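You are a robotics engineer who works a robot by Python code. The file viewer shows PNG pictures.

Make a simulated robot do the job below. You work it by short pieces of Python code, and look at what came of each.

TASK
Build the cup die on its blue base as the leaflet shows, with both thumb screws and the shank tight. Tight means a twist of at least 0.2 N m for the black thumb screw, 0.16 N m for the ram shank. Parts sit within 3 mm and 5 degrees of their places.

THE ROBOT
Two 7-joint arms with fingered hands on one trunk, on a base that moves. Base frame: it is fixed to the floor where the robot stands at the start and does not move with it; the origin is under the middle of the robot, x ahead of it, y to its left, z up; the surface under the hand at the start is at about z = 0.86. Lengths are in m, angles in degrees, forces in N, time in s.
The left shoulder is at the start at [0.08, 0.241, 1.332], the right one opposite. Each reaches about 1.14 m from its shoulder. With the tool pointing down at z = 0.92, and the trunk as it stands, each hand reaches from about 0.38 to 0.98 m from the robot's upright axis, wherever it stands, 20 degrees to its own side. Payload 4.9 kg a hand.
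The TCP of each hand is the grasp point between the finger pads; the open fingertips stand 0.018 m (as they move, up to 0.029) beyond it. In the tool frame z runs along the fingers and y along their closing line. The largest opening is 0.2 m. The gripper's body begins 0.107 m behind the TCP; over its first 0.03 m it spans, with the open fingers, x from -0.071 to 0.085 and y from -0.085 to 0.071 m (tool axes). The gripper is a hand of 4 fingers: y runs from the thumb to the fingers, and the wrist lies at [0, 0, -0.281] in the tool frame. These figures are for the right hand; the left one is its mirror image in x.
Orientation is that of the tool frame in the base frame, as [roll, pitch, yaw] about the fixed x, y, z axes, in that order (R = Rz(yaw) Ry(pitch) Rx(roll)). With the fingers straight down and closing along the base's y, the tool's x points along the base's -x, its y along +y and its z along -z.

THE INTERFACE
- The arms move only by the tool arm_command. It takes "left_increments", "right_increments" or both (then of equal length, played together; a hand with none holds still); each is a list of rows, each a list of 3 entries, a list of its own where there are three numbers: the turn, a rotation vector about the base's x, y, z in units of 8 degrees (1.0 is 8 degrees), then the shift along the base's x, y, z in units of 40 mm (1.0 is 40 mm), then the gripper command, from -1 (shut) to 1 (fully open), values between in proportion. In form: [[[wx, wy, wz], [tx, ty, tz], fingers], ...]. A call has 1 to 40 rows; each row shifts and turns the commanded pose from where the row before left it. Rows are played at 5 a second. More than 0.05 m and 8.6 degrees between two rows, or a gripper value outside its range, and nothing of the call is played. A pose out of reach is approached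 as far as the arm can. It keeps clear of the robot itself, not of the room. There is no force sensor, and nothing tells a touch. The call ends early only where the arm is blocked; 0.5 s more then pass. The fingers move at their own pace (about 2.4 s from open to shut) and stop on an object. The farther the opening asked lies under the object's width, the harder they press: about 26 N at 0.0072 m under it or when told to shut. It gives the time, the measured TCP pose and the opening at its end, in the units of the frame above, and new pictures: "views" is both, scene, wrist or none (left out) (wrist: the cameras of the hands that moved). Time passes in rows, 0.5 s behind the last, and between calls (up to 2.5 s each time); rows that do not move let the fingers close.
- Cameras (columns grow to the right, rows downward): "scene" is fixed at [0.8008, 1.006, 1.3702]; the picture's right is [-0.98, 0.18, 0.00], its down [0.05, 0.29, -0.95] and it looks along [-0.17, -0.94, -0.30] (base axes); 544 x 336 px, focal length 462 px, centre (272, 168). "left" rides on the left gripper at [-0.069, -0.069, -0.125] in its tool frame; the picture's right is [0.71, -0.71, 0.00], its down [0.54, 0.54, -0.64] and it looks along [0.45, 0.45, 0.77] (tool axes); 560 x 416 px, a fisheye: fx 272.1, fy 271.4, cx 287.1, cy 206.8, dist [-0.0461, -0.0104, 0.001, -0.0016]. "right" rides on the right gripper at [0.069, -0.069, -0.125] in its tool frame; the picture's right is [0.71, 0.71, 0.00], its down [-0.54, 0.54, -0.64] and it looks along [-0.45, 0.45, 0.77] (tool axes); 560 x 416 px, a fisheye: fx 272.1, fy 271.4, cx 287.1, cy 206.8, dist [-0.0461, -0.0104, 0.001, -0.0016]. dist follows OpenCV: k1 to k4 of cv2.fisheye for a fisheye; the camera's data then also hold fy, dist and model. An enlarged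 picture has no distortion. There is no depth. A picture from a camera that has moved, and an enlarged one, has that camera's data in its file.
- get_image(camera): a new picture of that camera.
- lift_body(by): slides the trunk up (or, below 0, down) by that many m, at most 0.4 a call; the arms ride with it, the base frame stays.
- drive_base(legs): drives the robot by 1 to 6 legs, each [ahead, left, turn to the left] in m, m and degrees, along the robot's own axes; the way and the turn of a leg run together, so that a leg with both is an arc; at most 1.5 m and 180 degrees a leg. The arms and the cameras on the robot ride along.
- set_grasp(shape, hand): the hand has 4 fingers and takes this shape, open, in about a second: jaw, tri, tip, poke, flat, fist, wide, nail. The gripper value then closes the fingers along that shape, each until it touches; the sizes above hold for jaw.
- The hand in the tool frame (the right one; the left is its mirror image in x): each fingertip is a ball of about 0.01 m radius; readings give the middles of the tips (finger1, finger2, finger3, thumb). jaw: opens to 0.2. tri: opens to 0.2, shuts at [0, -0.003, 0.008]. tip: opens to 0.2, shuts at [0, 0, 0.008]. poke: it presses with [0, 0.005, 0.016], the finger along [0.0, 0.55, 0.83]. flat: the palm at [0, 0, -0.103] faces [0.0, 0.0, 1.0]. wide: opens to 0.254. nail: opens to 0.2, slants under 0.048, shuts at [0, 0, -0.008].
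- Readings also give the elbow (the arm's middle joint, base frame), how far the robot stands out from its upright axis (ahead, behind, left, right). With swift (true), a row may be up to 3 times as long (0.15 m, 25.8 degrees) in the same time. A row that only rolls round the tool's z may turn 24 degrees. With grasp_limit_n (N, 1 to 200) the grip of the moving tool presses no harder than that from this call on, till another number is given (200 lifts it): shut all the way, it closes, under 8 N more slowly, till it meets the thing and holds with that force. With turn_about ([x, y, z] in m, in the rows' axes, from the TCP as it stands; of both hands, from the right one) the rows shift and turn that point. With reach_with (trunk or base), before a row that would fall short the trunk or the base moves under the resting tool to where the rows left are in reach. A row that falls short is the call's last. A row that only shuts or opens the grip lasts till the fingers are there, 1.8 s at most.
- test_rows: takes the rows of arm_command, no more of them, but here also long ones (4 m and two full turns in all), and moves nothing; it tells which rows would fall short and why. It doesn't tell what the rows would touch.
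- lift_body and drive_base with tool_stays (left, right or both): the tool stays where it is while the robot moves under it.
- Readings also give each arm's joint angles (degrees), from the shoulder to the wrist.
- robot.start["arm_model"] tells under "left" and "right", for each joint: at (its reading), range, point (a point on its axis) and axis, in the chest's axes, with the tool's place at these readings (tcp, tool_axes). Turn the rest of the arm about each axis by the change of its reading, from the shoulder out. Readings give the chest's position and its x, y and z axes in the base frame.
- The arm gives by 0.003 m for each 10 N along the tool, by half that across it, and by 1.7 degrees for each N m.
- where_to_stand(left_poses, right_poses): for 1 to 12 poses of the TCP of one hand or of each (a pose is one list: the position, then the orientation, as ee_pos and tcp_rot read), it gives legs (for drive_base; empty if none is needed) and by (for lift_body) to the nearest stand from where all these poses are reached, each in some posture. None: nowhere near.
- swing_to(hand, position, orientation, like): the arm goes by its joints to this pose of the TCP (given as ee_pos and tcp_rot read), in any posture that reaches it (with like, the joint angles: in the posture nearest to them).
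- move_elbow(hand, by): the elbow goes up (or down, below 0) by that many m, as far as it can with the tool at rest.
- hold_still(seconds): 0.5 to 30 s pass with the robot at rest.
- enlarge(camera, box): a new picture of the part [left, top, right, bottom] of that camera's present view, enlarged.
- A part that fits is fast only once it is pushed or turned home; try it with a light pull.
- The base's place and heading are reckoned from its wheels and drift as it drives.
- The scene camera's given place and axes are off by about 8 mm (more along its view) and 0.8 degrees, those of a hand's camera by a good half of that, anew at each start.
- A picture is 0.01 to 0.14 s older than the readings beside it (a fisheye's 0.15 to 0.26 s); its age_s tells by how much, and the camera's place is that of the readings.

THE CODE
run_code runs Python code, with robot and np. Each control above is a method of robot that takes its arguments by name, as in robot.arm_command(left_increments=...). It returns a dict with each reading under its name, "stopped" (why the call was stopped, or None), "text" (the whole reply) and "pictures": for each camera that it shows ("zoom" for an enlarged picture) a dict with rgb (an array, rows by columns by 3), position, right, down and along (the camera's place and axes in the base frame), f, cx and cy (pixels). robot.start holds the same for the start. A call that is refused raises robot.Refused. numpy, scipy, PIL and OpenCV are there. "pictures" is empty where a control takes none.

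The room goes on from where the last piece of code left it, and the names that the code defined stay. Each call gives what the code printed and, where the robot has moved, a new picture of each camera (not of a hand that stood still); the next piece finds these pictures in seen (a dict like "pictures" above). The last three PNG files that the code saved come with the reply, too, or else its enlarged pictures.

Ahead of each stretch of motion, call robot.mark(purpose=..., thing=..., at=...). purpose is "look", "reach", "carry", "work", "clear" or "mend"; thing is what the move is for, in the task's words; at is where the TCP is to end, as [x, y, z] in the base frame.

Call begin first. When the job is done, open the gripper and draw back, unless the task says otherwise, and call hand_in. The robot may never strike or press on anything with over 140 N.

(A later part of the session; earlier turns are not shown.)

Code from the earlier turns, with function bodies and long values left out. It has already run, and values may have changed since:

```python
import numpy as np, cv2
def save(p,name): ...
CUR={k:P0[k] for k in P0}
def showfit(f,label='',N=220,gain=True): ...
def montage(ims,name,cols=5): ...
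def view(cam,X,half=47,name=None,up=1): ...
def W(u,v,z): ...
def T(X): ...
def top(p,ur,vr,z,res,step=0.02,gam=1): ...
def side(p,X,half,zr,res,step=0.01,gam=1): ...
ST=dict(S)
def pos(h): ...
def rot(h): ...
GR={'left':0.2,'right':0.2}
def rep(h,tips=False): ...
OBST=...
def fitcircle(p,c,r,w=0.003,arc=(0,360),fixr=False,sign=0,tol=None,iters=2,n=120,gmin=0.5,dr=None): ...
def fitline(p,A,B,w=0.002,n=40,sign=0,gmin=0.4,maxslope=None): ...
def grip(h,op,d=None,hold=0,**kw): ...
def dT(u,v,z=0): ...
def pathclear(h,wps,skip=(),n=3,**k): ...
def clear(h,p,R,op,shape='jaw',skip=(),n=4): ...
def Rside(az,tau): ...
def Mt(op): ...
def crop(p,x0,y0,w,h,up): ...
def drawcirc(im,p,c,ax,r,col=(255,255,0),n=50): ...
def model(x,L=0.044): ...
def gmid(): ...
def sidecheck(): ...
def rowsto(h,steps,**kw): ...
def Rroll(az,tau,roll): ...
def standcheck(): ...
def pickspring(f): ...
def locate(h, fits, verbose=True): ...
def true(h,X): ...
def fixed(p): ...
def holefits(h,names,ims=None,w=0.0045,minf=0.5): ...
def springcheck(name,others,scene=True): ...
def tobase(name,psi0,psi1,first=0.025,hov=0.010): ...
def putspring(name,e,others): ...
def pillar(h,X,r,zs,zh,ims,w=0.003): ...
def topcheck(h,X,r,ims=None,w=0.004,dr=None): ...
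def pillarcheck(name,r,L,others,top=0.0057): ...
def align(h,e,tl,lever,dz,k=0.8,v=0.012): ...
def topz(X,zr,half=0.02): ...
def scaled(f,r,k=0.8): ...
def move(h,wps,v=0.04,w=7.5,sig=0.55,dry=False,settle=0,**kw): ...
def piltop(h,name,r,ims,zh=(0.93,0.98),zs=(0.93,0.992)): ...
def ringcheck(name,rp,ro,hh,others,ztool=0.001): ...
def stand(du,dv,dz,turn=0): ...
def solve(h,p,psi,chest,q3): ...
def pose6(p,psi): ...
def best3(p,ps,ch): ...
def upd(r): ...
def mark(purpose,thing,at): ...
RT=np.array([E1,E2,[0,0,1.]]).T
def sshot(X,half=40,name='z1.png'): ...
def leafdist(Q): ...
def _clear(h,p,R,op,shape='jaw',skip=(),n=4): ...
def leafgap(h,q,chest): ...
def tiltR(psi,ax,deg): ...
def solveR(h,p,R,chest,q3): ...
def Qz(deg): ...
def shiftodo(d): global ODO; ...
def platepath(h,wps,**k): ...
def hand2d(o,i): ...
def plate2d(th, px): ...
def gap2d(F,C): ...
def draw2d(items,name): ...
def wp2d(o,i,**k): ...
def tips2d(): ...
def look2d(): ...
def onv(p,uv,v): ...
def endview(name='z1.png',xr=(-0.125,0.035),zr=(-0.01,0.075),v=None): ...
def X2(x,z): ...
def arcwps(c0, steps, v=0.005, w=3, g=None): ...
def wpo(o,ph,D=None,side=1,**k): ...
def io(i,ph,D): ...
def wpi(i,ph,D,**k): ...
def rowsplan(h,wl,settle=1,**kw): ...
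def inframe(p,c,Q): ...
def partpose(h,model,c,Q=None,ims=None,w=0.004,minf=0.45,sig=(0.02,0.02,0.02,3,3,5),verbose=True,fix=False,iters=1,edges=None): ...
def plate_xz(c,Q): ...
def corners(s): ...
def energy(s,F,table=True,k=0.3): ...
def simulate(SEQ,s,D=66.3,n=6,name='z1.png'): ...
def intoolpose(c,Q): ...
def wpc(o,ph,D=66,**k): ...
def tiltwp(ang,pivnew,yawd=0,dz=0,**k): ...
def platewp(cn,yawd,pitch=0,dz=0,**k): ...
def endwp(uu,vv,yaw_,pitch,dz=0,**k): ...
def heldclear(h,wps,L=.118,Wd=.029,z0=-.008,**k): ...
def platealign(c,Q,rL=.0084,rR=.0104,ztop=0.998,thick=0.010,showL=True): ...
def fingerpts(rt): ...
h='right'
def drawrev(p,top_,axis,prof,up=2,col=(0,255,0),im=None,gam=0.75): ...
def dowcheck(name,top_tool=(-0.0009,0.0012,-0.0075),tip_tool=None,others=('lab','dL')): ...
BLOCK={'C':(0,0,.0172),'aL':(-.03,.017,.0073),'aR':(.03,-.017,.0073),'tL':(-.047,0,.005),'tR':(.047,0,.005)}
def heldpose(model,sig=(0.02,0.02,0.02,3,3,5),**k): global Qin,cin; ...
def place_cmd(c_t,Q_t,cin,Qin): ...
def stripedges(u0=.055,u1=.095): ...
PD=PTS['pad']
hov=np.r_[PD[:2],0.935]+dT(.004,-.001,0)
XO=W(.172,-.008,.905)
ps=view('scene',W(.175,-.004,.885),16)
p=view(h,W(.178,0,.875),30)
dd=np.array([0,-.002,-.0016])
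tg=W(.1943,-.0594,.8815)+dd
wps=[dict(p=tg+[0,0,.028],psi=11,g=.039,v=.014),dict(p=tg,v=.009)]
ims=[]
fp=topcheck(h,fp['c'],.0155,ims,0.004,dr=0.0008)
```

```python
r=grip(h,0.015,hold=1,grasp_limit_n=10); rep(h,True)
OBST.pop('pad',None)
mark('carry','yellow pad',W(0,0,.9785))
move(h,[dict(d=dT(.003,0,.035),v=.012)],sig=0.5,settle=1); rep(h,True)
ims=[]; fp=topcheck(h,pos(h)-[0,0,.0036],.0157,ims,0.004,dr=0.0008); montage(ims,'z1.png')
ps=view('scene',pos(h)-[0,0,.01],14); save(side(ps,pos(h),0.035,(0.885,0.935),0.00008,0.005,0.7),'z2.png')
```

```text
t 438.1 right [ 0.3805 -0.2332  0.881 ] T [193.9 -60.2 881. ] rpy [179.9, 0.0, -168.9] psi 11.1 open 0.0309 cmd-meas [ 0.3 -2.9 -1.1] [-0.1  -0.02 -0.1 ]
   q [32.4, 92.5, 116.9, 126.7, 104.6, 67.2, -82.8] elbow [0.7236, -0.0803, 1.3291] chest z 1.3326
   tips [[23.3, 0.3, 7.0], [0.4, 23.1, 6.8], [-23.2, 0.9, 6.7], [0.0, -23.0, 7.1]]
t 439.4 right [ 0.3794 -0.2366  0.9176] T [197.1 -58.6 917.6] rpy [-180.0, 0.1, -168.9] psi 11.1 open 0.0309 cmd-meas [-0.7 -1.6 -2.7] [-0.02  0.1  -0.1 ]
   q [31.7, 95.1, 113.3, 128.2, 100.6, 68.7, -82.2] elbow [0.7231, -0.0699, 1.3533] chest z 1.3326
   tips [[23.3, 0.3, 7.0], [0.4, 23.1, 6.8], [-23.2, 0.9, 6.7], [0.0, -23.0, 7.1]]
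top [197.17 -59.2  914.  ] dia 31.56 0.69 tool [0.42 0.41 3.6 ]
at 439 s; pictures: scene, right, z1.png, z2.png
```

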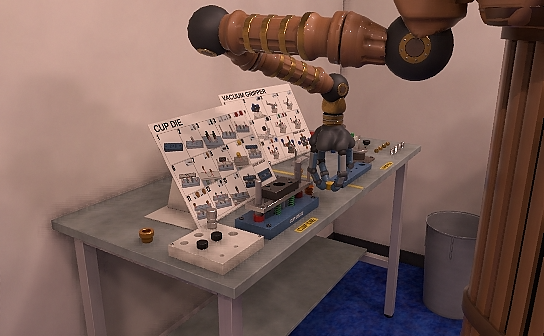

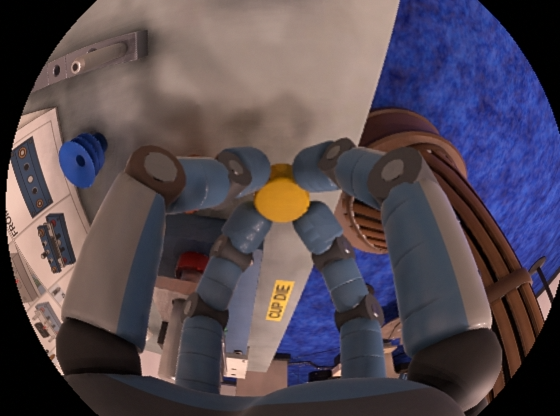

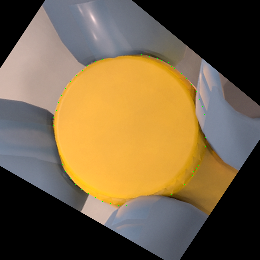

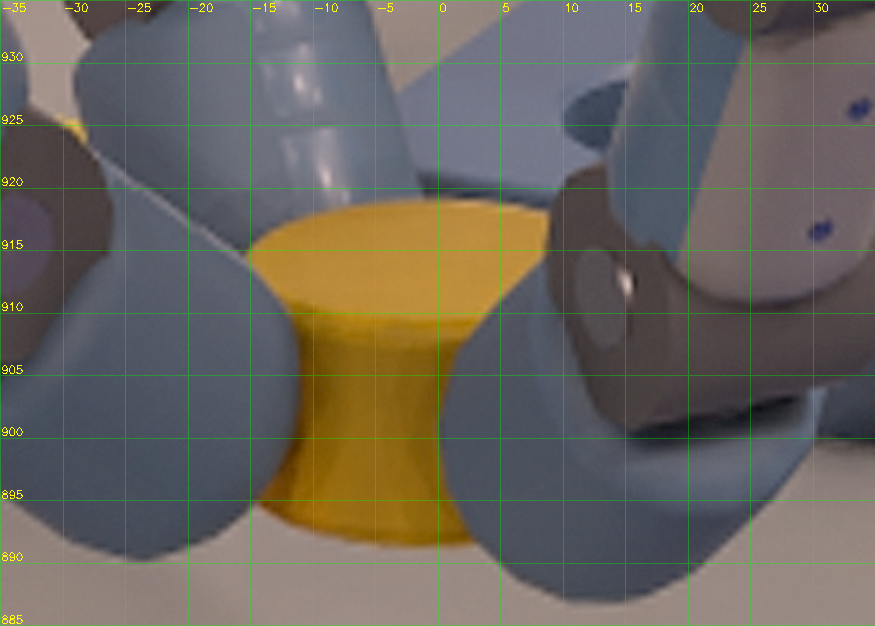

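```python
tg=W(.0008,.0012,.958+.0205+.008)+np.array([-.0005,-.0022,-.0018])
wps=[dict(p=W(.195,-.06,.975)),dict(p=W(.14,-.055,1.025),psi=6),dict(p=W(.04,-.02,1.03),psi=1.6),dict(p=tg+[0,0,.02]),dict(p=tg,v=.01)]
GR[h]=.027; pathclear(h,wps,n=4,v=.03,sig=.65); GR[h]=.015
heldclear(h,wps,L=.016,Wd=.016,z0=-.0205,v=.03,sig=.65)
move(h,wps,v=.03,sig=.65,settle=2); rep(h,True)
ims=[]; fp=topcheck(h,pos(h)-[0,0,.0036],.0157,ims,0.004,dr=0.0008)
cB,QB=partpose(h,BLOCK,W(.001,.0015,.958),RT,ims,iters=2,sig=(0.02,0.02,0.003,.3,.3,1)); montage(ims,'z1.png')
ps=view('scene',W(0,0,.965),14); save(side(ps,W(0,0,0),0.035,(0.945,0.99),0.00008,0.005,0.6),'z2.png')
```

```text
clear [(8.2, 'block', 'f1'), (12.6, 'pilR', 'th'), (17.6, 'dowR', 'f1'), (18.8, 'dowL', 'f3')]
held [('block', 6.2), ('pilR', 12.9), ('dowR', 16.2), ('dowL', 18.6), ('punch', 25.8)]
t 442.7 right [ 0.5582 -0.1348  0.9854] T [0.000e+00 5.000e-01 9.854e+02] rpy [180.0, 0.1, -178.7] psi 1.3 open 0.0309 cmd-meas [-0.6 -3.2 -0.7] [-0.   0.1  0.3]
   q [-0.4, 103.7, 107.7, 138.2, 94.0, 68.4, -48.2] elbow [0.8073, 0.1551, 1.4224] chest z 1.3298
   tips [[23.3, 0.3, 7.0], [0.4, 23.1, 6.8], [-23.2, 0.9, 6.7], [0.2, -22.7, 7.8]]
top [-1.450e+00  1.100e-01  9.818e+02] dia 29.73 0.93 tool [-0.73  1.33  3.6 ]
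centre T [9.0000e-02 1.4900e+00 9.5758e+02] yaw -0.01 long-axis rise -0.07 cross rise 0.00 from TCP (T axes) [  0.09   0.97 -27.82]
    [('aR', 15.12, 0.89, 0.2), ('tL', 10.24, 0.96, 0.0), ('tR', 10.28, 0.87, 0.1)] [] []
at 443 s; pictures: scene, right, z1.png, z2.png
```

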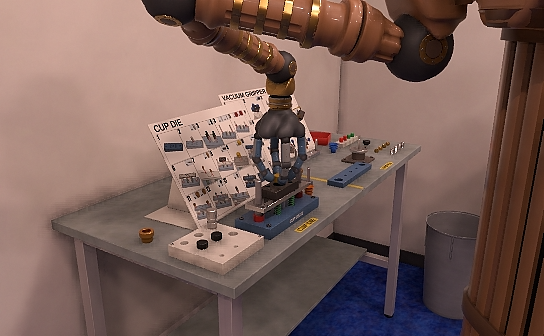

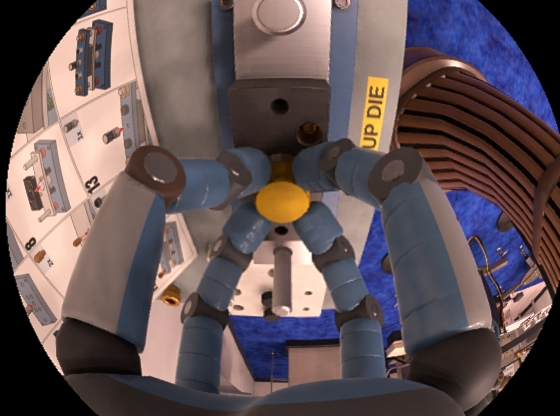

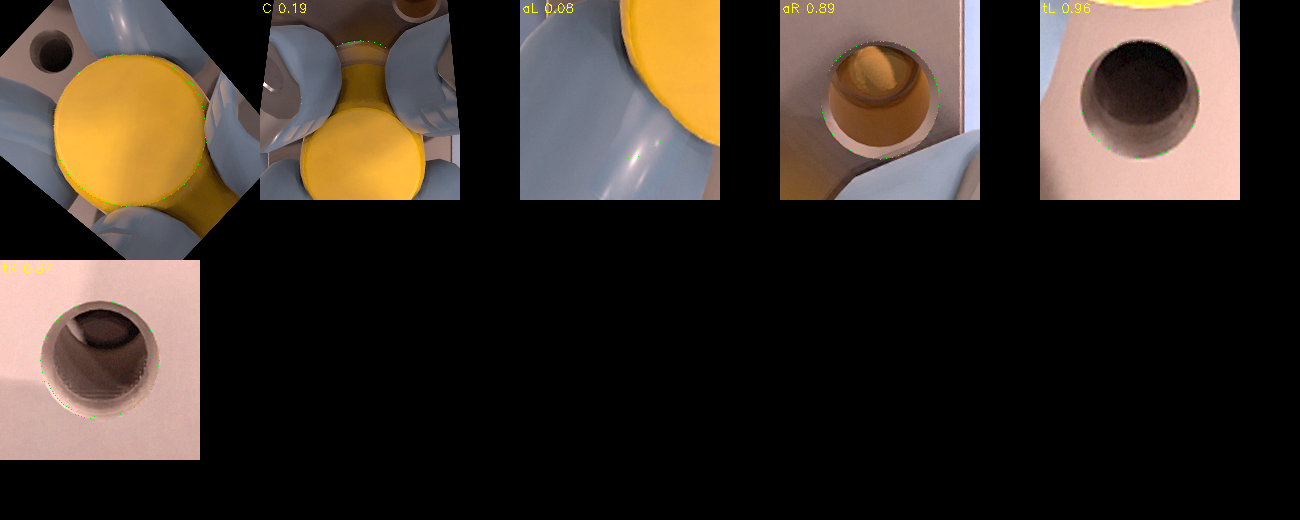

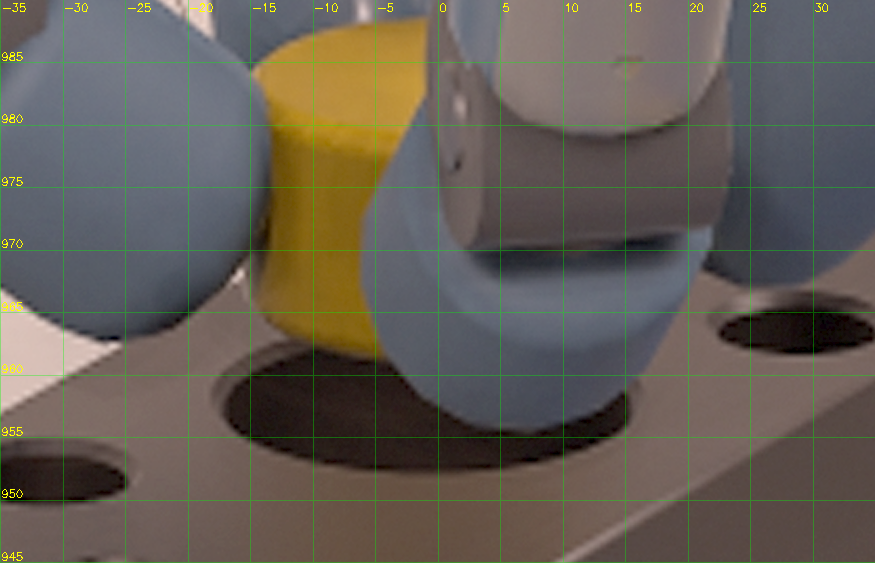

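```python
pz=view(h,W(0,0,.972),42)
PADP=[(0,.01487),(.0008,.0157),(.0161,.0157)]
c0=W(-.0007,.0001,.9828)
im=drawrev(pz,c0,[0,0,1],PADP,up=2); im=drawrev(pz,cB,[0,0,1],[(0,.0174),(.001,.0165)],up=2,col=(255,0,0),im=im); save(im,'z1.png')
ps=view('scene',W(0,0,.97),14)
im=drawrev(ps,c0+dT(0,-.0007,0),[0,0,1],PADP,up=2); im=drawrev(ps,W(0,.001,.9577),[0,0,1],[(0,.0174)],up=2,col=(255,0,0),im=im); save(im,'z2.png')
```

```text
at 443 s; pictures: z1.png, z2.png
```

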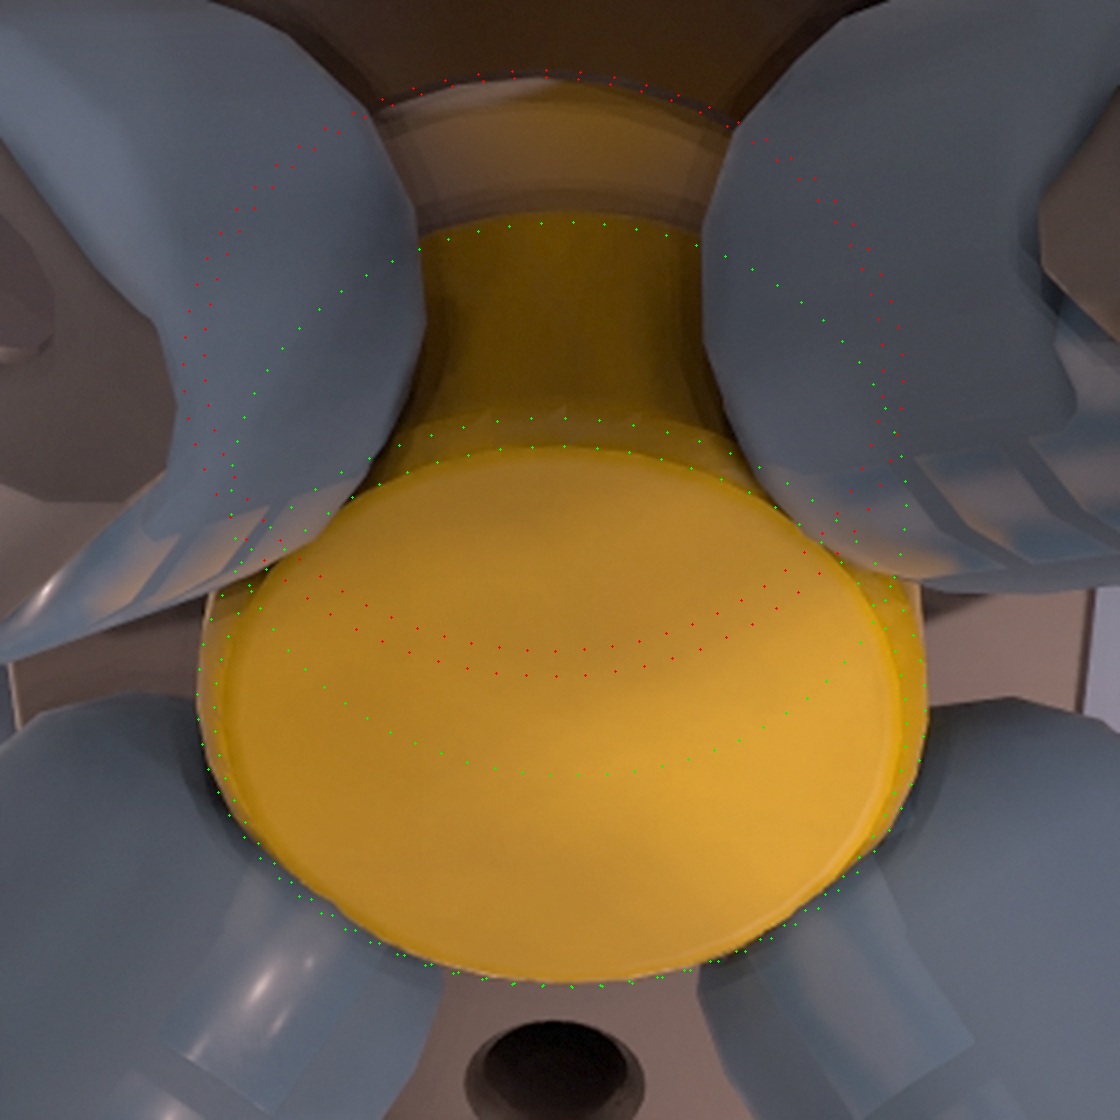

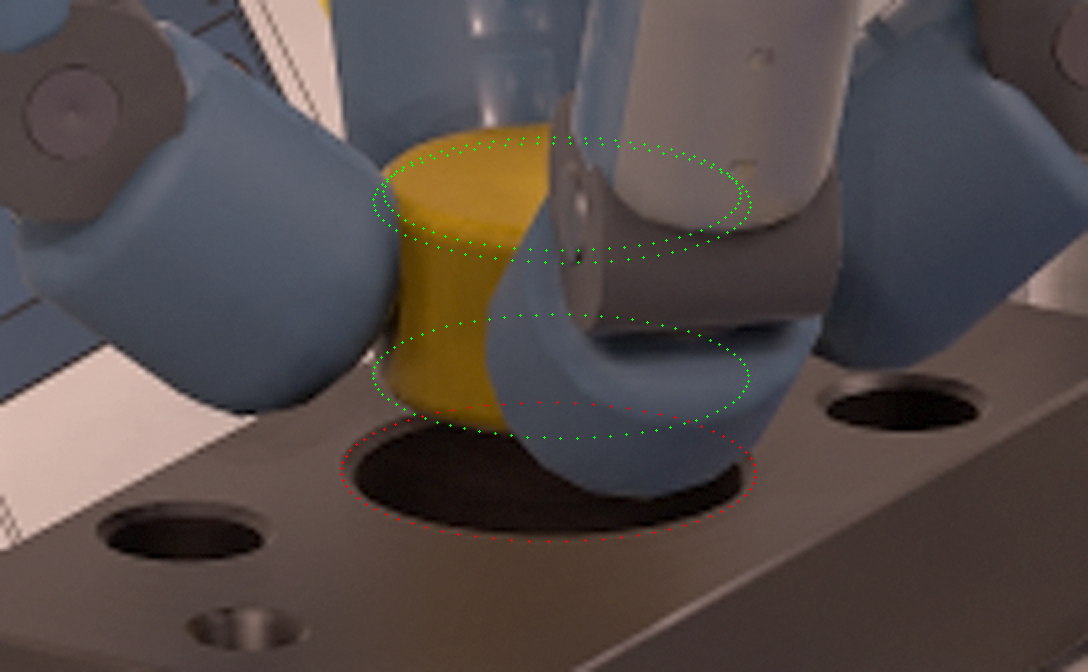

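```python
rowsto(h,[(dT(-.0009,.001,-.003),.015),(dT(0,0,-.003),.015),(dT(0,0,-.0018),.015),((0,0,0),.015),((0,0,0),.015)]); rep(h,True)
ims=[]; fp=topcheck(h,pos(h)-[0,0,.0014],.0149,ims,0.004,dr=0.0004)
cB,QB=partpose(h,BLOCK,W(.001,.0015,.958),RT,None,iters=2,sig=(0.02,0.02,0.003,.3,.3,1))
pz=view(h,W(0,0,.966),42)
im=drawrev(pz,fp['c'],[0,0,1],PADP,up=2); im=drawrev(pz,cB,[0,0,1],[(0,.0174),(.001,.0165)],up=2,col=(255,0,0),im=im); save(im,'z1.png')
ps=view('scene',W(0,0,.965),14); save(side(ps,W(0,0,0),0.035,(0.945,0.99),0.00008,0.005,0.6),'z2.png')
```

```text
t 443.8 right [ 0.5597 -0.1349  0.9797] T [ -1.    1.7 979.7] rpy [180.0, 0.1, -178.7] psi 1.3 open 0.0309 cmd-meas [-0.7 -3.2 -2.8] [-0.   0.1  0.3]
   q [-0.3, 103.1, 108.6, 138.0, 95.0, 68.1, -48.2] elbow [0.8083, 0.1571, 1.4207] chest z 1.3298
   tips [[23.3, 0.3, 7.0], [0.4, 23.1, 6.8], [-23.2, 0.9, 6.7], [0.2, -22.7, 7.8]]
top [-9.200e-01  1.340e+00  9.783e+02] dia 29.24 0.91 tool [0.27 0.22 1.4 ]
centre T [4.5000e-01 1.7600e+00 9.5866e+02] yaw -0.08 long-axis rise -0.06 cross rise 0.01 from TCP (T axes) [  1.4    0.08 -21.04]
    [('aR', 15.1, 0.68, 0.2), ('tL', 10.24, 0.97, 0.0), ('tR', 10.25, 0.83, 0.1)] [] []
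at 444 s; pictures: scene, right, z1.png, z2.png
```

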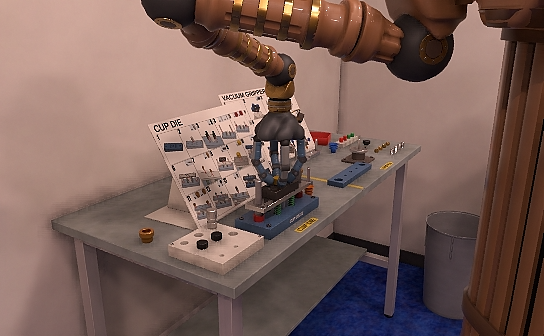

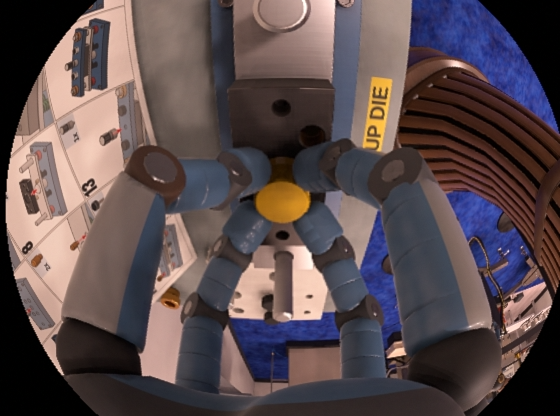

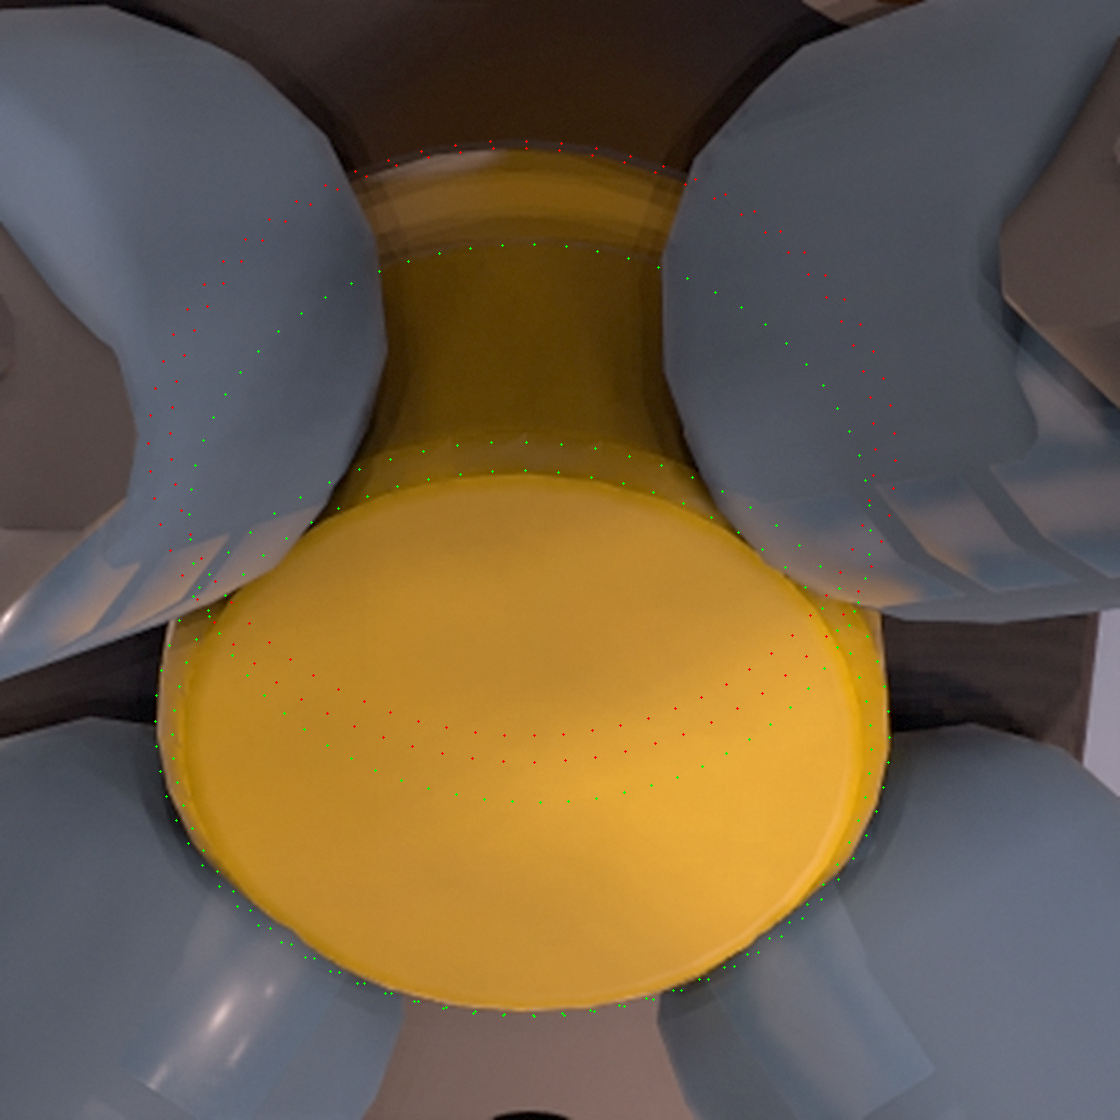

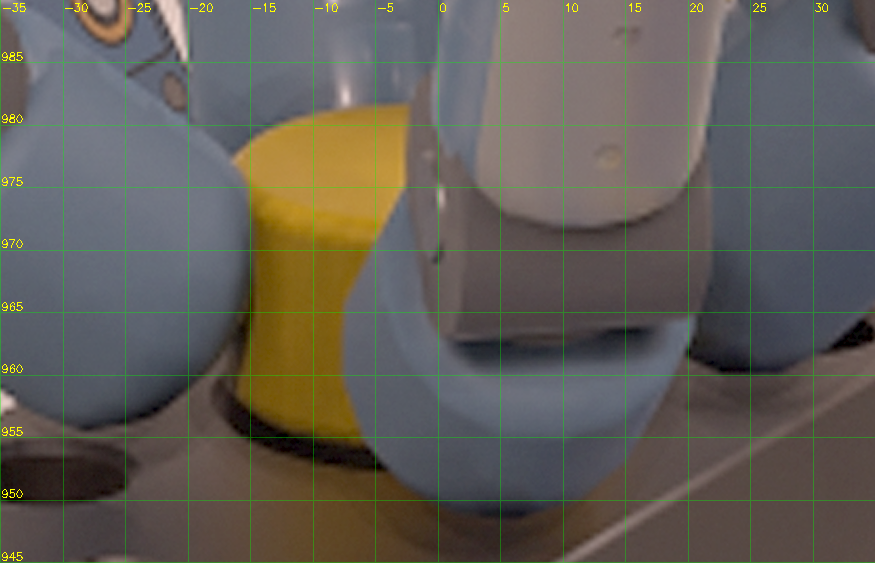

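```python
rowsto(h,[(dT(.0008,.0003,-.0017),.015),((0,0,0),.015)])
mark('clear','yellow pad',pos(h)+[0,0,.03])
r=grip(h,0.05,hold=1,grasp_limit_n=200); rep(h,True)
save(view(h,W(0,0,.958),50),'z1.png'); sshot(W(0,0,.96),18,'z2.png')
```

```text
t 445.7 right [ 0.5587 -0.1351  0.9769] T [-1.000e-01  1.100e+00  9.769e+02] rpy [180.0, 0.1, -178.7] psi 1.3 open 0.0505 cmd-meas [-0.  -3.8 -1.7] [-0.   0.1  0.3]
   q [-0.1, 102.9, 108.8, 137.9, 95.2, 68.1, -48.3] elbow [0.806, 0.1518, 1.4162] chest z 1.3298
   tips [[34.1, -0.3, 7.9], [0.1, 33.7, 8.3], [-34.8, 0.6, 7.6], [0.1, -35.0, 8.1]]
at 446 s; pictures: scene, right, z1.png, z2.png
```

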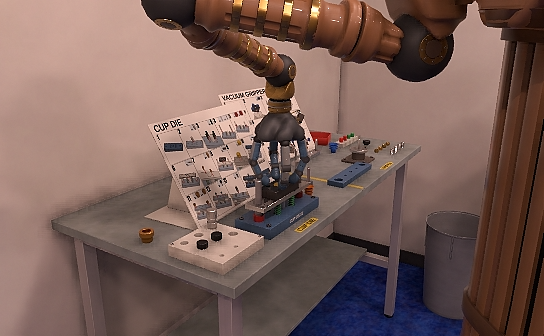

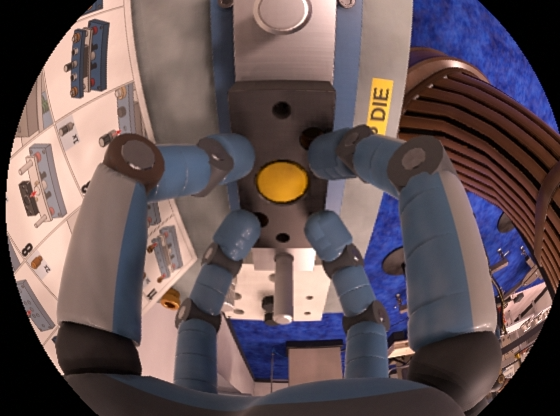

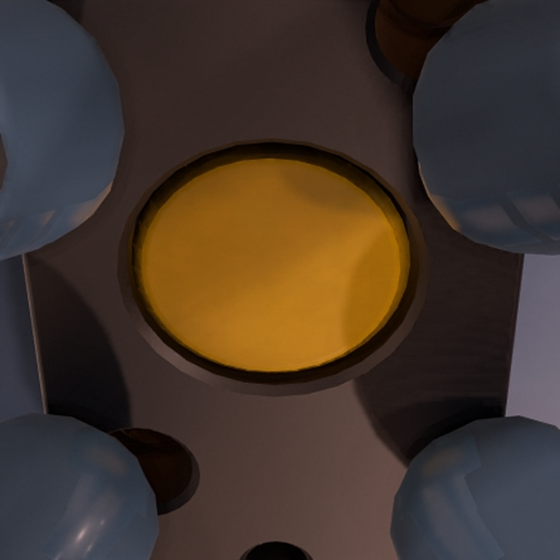

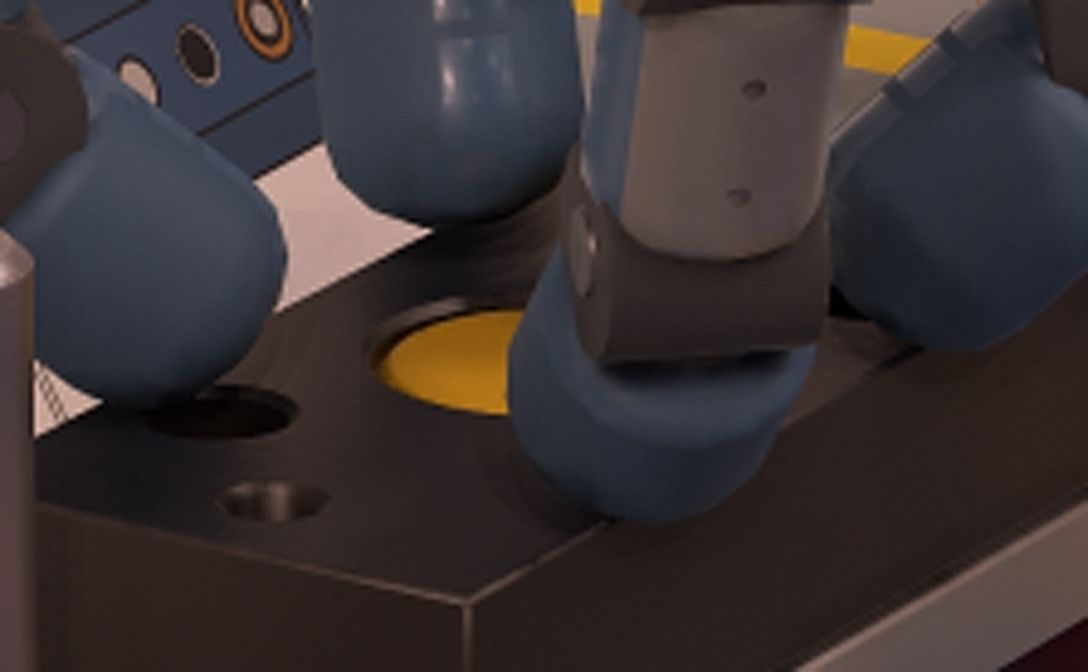

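```python
TP=W(.4362,-.0235,.878)
mark('reach','blue top plate',np.r_[TP[:2],0.879])
hov=np.r_[TP[:2],0.902]+np.array([0,-.002,-.0016])
wps=[dict(d=(0,0,.025)),dict(p=W(.03,-.005,1.03)),dict(p=W(.18,-.02,1.03),g=.075),dict(p=W(.39,-.024,.97),g=.106),dict(p=hov+[0,0,.025],psi=1.4),dict(p=hov,v=.014)]
pathclear(h,wps,n=5,skip=('block','strip','dowL','dowR'))
move(h,wps,sig=0.6,settle=2); rep(h,True)
TOPM={'L':(-.1,0,.0153),'R':(.1,0,.0133),'sL':(-.047,0,.0055),'sR':(.047,0,.0055),'C':(0,0,.0065)}
save(top(view(h,TP,130),(.29,.58),(-.08,.04),.878,0.00025,0.01,0.7),'z1.png')
ims=[]
for k,(a,b,r_) in TOPM.items():
    X=TP+dT(a,b,0); p=view(h,X,max(18,1.9*r_/np.linalg.norm(X-CUR[h]['position'])*272)); f=fitcircle(p,X,r_,0.004,dr=0.0016)
    if f: print(k,(T(f['c'])*1e3).round(2),round(f['r']*2e3,2),round(f['frac'],2)); ims.append(showfit(f,k,220))
montage(ims,'z2.png')
```

```text
clear [(6.5, 'topplate', 'f3'), (14.5, 'pilR', 'f3'), (21.2, 'table', 'f1'), (35.4, 'punch', 'f2'), (47.4, 'barpin1', 'f3')]
t 450.1 right [ 0.2415 -0.4332  0.9012] T [434.5 -22.8 901.2] rpy [179.9, 0.1, -178.7] psi 1.3 open 0.1053 cmd-meas [-1.7 -2.7 -0.8] [-0.1  0.1  0.1]
   q [59.0, 90.3, 109.1, 92.1, 90.5, 71.0, -62.8] elbow [0.5626, -0.2117, 1.3178] chest z 1.3292
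   tips [[61.3, 0.3, 7.8], [-0.9, 61.6, 7.7], [-62.9, 0.1, 8.0], [-0.2, -62.0, 8.3]]
L [336.19 -24.1  878.  ] 28.3 0.97
R [534.4  -25.16 878.  ] 26.58 0.62
sL [388.81 -24.38 878.  ] 9.2 1.0
sR [481.93 -24.87 878.  ] 9.23 1.0
C [435.43 -24.63 878.  ] 10.15 0.64
at 450 s; pictures: scene, right, z1.png, z2.png
```

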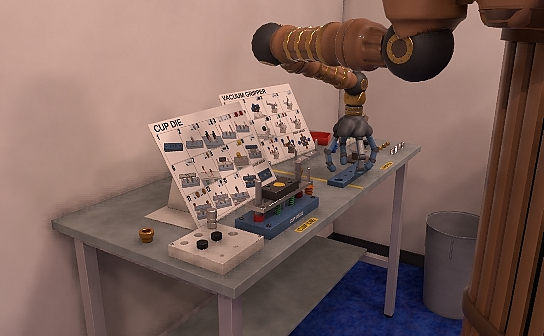

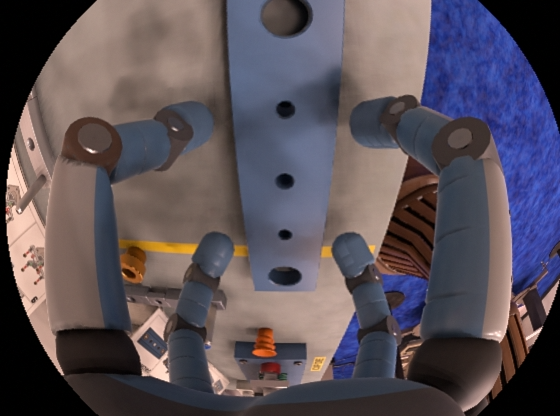

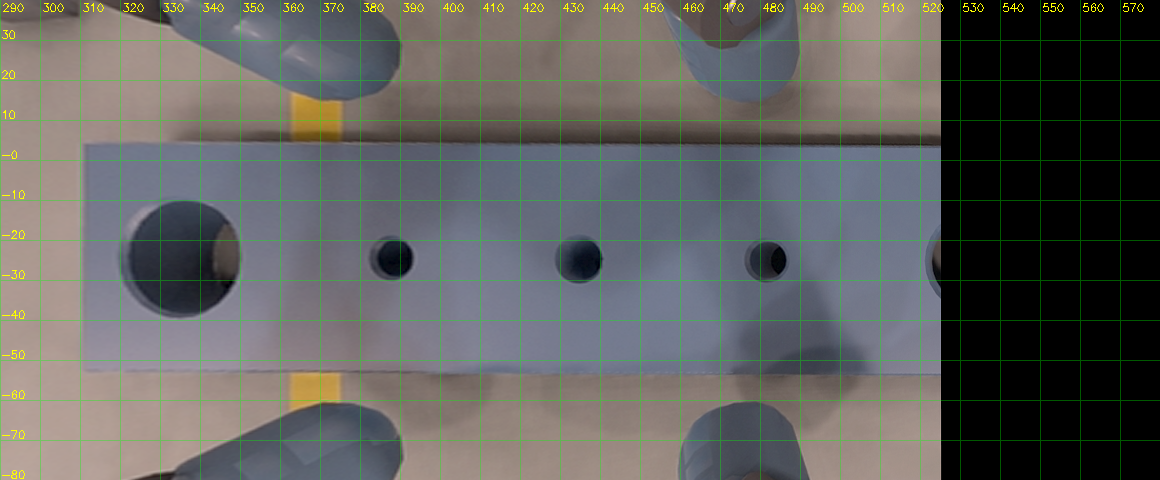

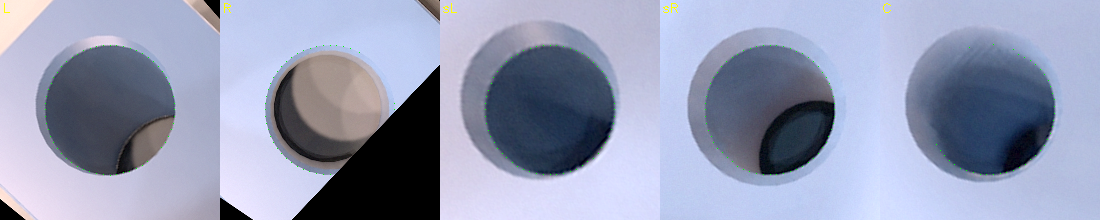

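```python
TOPM={'L':(-.1,0,.0153),'R':(.1,0,.0133),'sL':(-.047,0,.0056),'sR':(.047,0,.0056),'C':(0,0,.0061)}
TOPE=[([.02,-.0287,0],[.08,-.0287,0]),([.02,.0287,0],[.08,.0287,0])]
ims=[]
cT,QT=partpose(h,TOPM,W(.4345,-.0246,.878),Qz(-.3),ims,w=0.002,iters=2,sig=(0.02,0.02,0.02,.3,.3,5)); intoolpose(cT,QT)
montage(ims,'z1.png')
p=view(h,cT+dT(.05,0,0),80); q=inframe(p,cT,QT)
for s in(-1,1):
    l=fitline(q,np.array([.02,s*.0287,0]),np.array([.08,s*.0287,0]),0.002,maxslope=0.05); print(l['A']*1e3,l['B']*1e3,l['frac'])
ps=view('scene',cT-dT(.12,0,0.005),14); save(side(ps,cT+dT(-.124,-.0287,0),0.05,(0.85,0.91),0.0001,0.005,0.7),'z2.png')
```

```text
centre T [434.44 -24.69 877.81] yaw -0.35 long-axis rise 0.05 cross rise 0.00 from TCP (T axes) [ -0.08  -1.93 -23.39]
    [('L', 30.63, 0.83, 0.2), ('R', 26.58, 0.6, 0.8), ('sL', 11.24, 0.95, 0.6), ('sR', 11.33, 0.69, 0.7), ('C', 11.83, 0.77, 1.3)] [] []
in hand: centre (along,across,up) [-2.00e-02 -1.93e+00 -2.34e+01] yaw -0.29 rise-along 0.19 rise-across 0.00
   tips in part frame [[43.4, -41.4, 15.5], [-43.9, -41.2, 15.8], [-44.7, 46.1, 15.5], [43.5, 46.1, 14.9]]
[ 20.         -28.68026028   0.        ] [ 80.         -28.50911838   0.        ] 1.0
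[20.         28.95423913  0.        ] [80.         28.94285518  0.        ] 1.0
at 450 s; pictures: z1.png, z2.png
```

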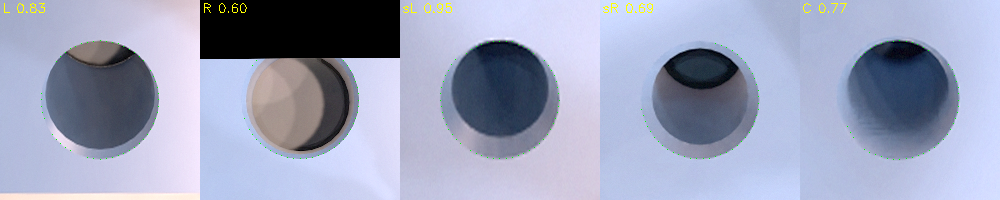

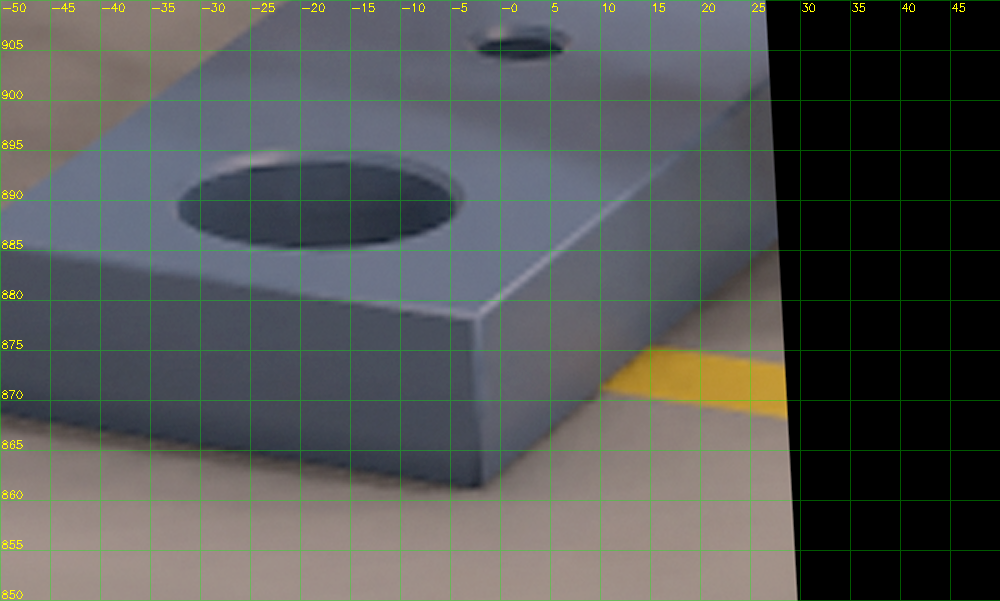

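```python
move(h,[dict(d=dT(0,-.0021,-.010),psi=1.15,v=.01),dict(d=(0,0,-.0115),v=.006)],sig=0.4,settle=3); rep(h,True)
cT,QT=partpose(h,TOPM,cT,QT,w=0.003,iters=2,sig=(0.02,0.02,0.02,.3,.3,5)); intoolpose(cT,QT)
tp=pos(h)+np.array(ST['right_fingertips'])@rot(h).T
ims=[]
for X in (tp[1],tp[2],tp[0]):
    p=view('scene',np.r_[X[:2],0.875],10); ims.append(side(p,X,0.022,(0.85,0.90),0.00011,0.005,0.6))
montage(ims,'z1.png')
```

```text
t 451.6 right [ 0.2396 -0.431   0.8806] T [434.2 -25.7 880.6] rpy [179.8, 0.0, -179.0] psi 1.0 open 0.1053 cmd-meas [-1.3 -3.5 -1.7] [-0.2  -0.    0.15]
   q [59.4, 88.8, 110.3, 91.4, 91.7, 69.9, -62.4] elbow [0.5568, -0.2102, 1.3085] chest z 1.3292
   tips [[61.3, 0.3, 7.8], [-0.9, 61.6, 7.7], [-62.9, 0.1, 8.0], [-0.2, -62.0, 8.3]]
centre T [436.67 -23.89 878.31] yaw -0.26 long-axis rise 0.04 cross rise 0.00 from TCP (T axes) [ 2.43  1.77 -2.29]
    [('L', 30.64, 0.79, 0.3), ('sL', 11.26, 0.88, 0.5), ('sR', 11.31, 0.73, 0.8), ('C', 11.89, 0.75, 1.6)] [] []
in hand: centre (along,across,up) [ 2.43  1.79 -2.28] yaw 0.11 rise-along 0.18 rise-across 0.14
   tips in part frame [[40.6, -45.4, -5.5], [-46.7, -44.6, -5.2], [-46.9, 42.7, -5.7], [41.3, 42.1, -6.3]]
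at 452 s; pictures: scene, right, z1.png
```

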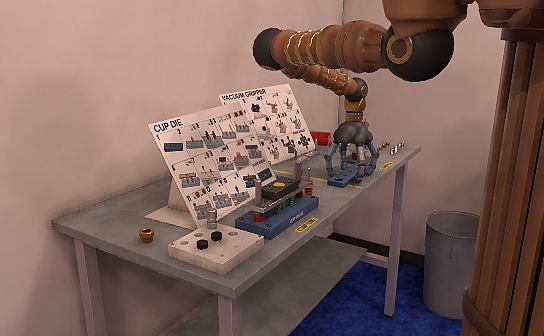

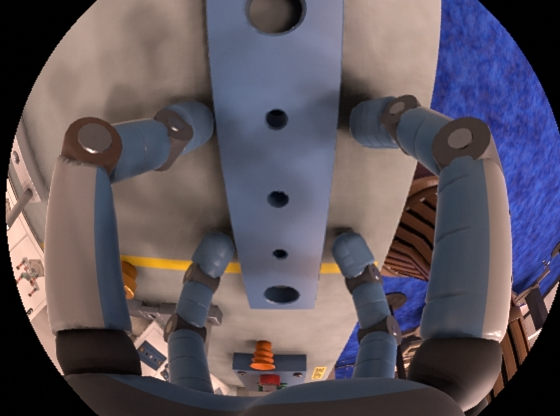

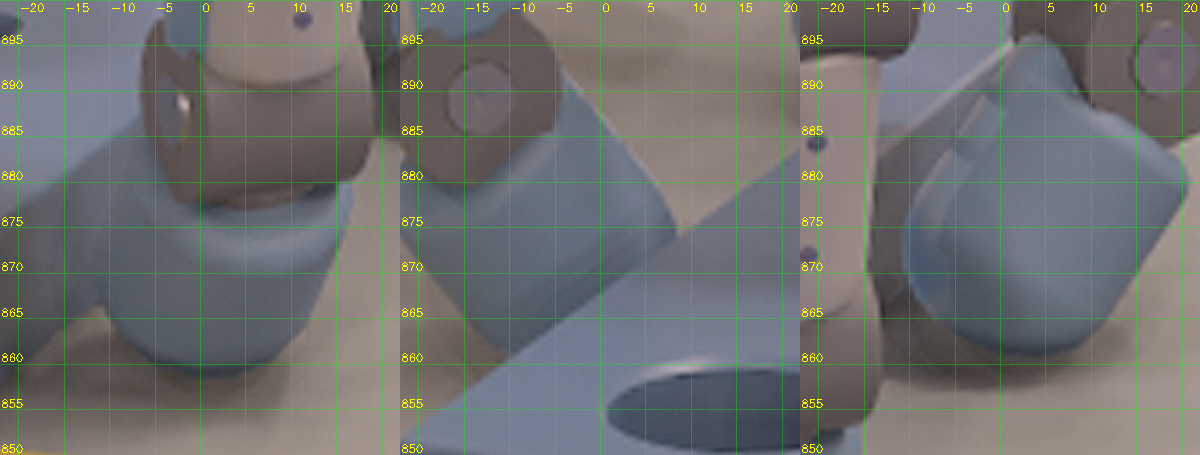

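```python
r=grip(h,0.05,d=dT(.0015,.0012,-.0008),hold=2,grasp_limit_n=24); rep(h,True)
cT,QT=partpose(h,TOPM,cT,QT,w=0.003,iters=2,sig=(0.02,0.02,0.02,1,1,5)); intoolpose(cT,QT)
tp=pos(h)+np.array(ST['right_fingertips'])@rot(h).T
ims=[]
for X in (tp[1],tp[2],tp[0]):
    p=view('scene',np.r_[X[:2],0.875],10); ims.append(side(p,X,0.022,(0.85,0.90),0.00011,0.005,0.6))
montage(ims,'z1.png')
```

```text
t 454.2 right [ 0.2395 -0.4338  0.8777] T [436.3 -23.8 877.7] rpy [179.7, 0.1, -179.0] psi 1.0 open 0.0803 cmd-meas [-1.4 -2.6  0.4] [-0.3   0.09  0.15]
   q [59.7, 88.6, 110.3, 90.8, 91.7, 69.9, -62.1] elbow [0.5553, -0.2159, 1.3069] chest z 1.3299
   tips [[47.6, 4.6, 5.9], [5.1, 44.2, 6.6], [-45.0, -4.9, 5.4], [-0.2, -48.0, 7.3]]
centre T [433.13 -24.54 876.97] yaw -1.77 long-axis rise -0.05 cross rise 0.00 from TCP (T axes) [-3.2  -0.74 -0.73]
    [('L', 30.62, 0.78, 0.3), ('R', 26.57, 0.64, 0.4), ('sL', 11.25, 0.97, 0.3), ('sR', 11.31, 0.72, 0.6), ('C', 11.97, 0.78, 1.4)] [] []
in hand: centre (along,across,up) [-3.19 -0.76 -0.74] yaw -1.41 rise-along 0.23 rise-across 0.15
   tips in part frame [[34.5, -35.3, -5.2], [-23.6, -34.7, -5.7], [-26.1, 35.4, -4.6], [36.1, 35.7, -6.8]]
at 454 s; pictures: scene, right, z1.png
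```

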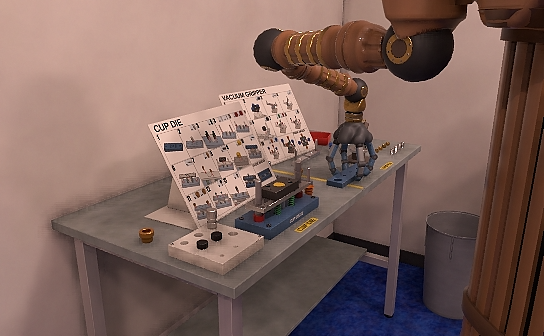

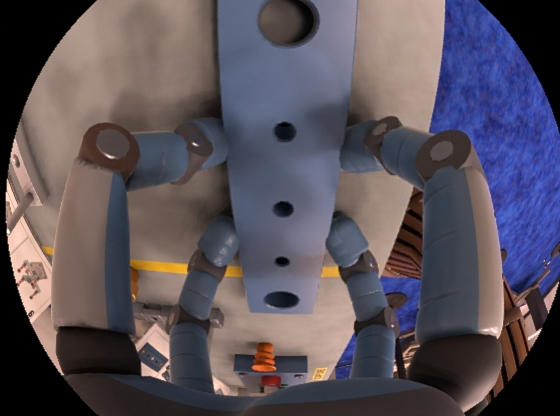

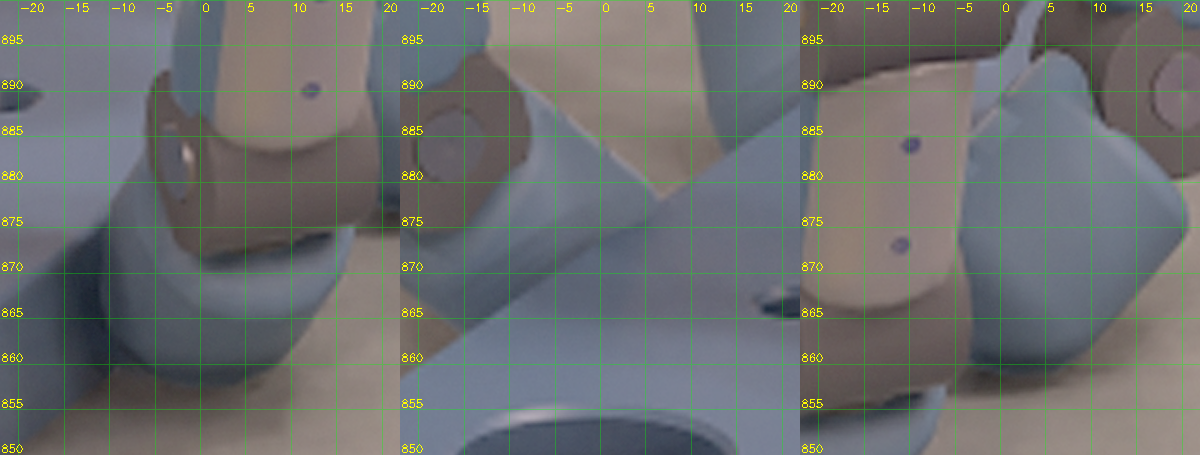

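```python
OBST.pop('topplate',None)
mark('carry','blue top plate',W(-.003,0,.977))
R0=rot(h); cin=R0.T@(cT-pos(h)); Qin=R0.T@QT
move(h,[dict(d=(0,0,.014),v=.005)],sig=0.7,settle=2); rep(h,True)
cT,QT=heldpose(TOPM)
sshot(cT,25,'z1.png')
```

```text
t 456.4 right [ 0.2378 -0.4327  0.8924] T [436.7 -25.8 892.4] rpy [179.8, 0.0, -179.0] psi 1.0 open 0.0803 cmd-meas [ 0.3 -3.7 -0.3] [-0.2  -0.    0.15]
   q [59.4, 89.6, 109.5, 91.6, 90.8, 70.7, -62.3] elbow [0.5589, -0.2093, 1.3123] chest z 1.33
   tips [[47.6, 4.6, 5.9], [5.1, 44.2, 6.6], [-45.8, -3.9, 5.7], [-0.2, -48.0, 7.3]]
centre T [433.05 -26.74 891.71] yaw -1.49 long-axis rise 0.28 cross rise 0.00 from TCP (T axes) [-3.66 -0.95 -0.69]
    [('L', 30.58, 0.76, 0.3), ('R', 26.65, 0.6, 0.3), ('sL', 11.26, 0.97, 0.3), ('sR', 11.34, 0.8, 0.7), ('C', 11.99, 0.81, 1.3)] [] []
in hand: centre (along,across,up) [-3.65 -0.98 -0.7 ] yaw -1.13 rise-along 0.42 rise-across 0.15
   tips in part frame [[34.7, -35.3, -5.4], [-23.4, -34.4, -5.6], [-26.7, 35.6, -4.9], [36.7, 35.8, -7.0]]
at 456 s; pictures: scene, right, z1.png
```

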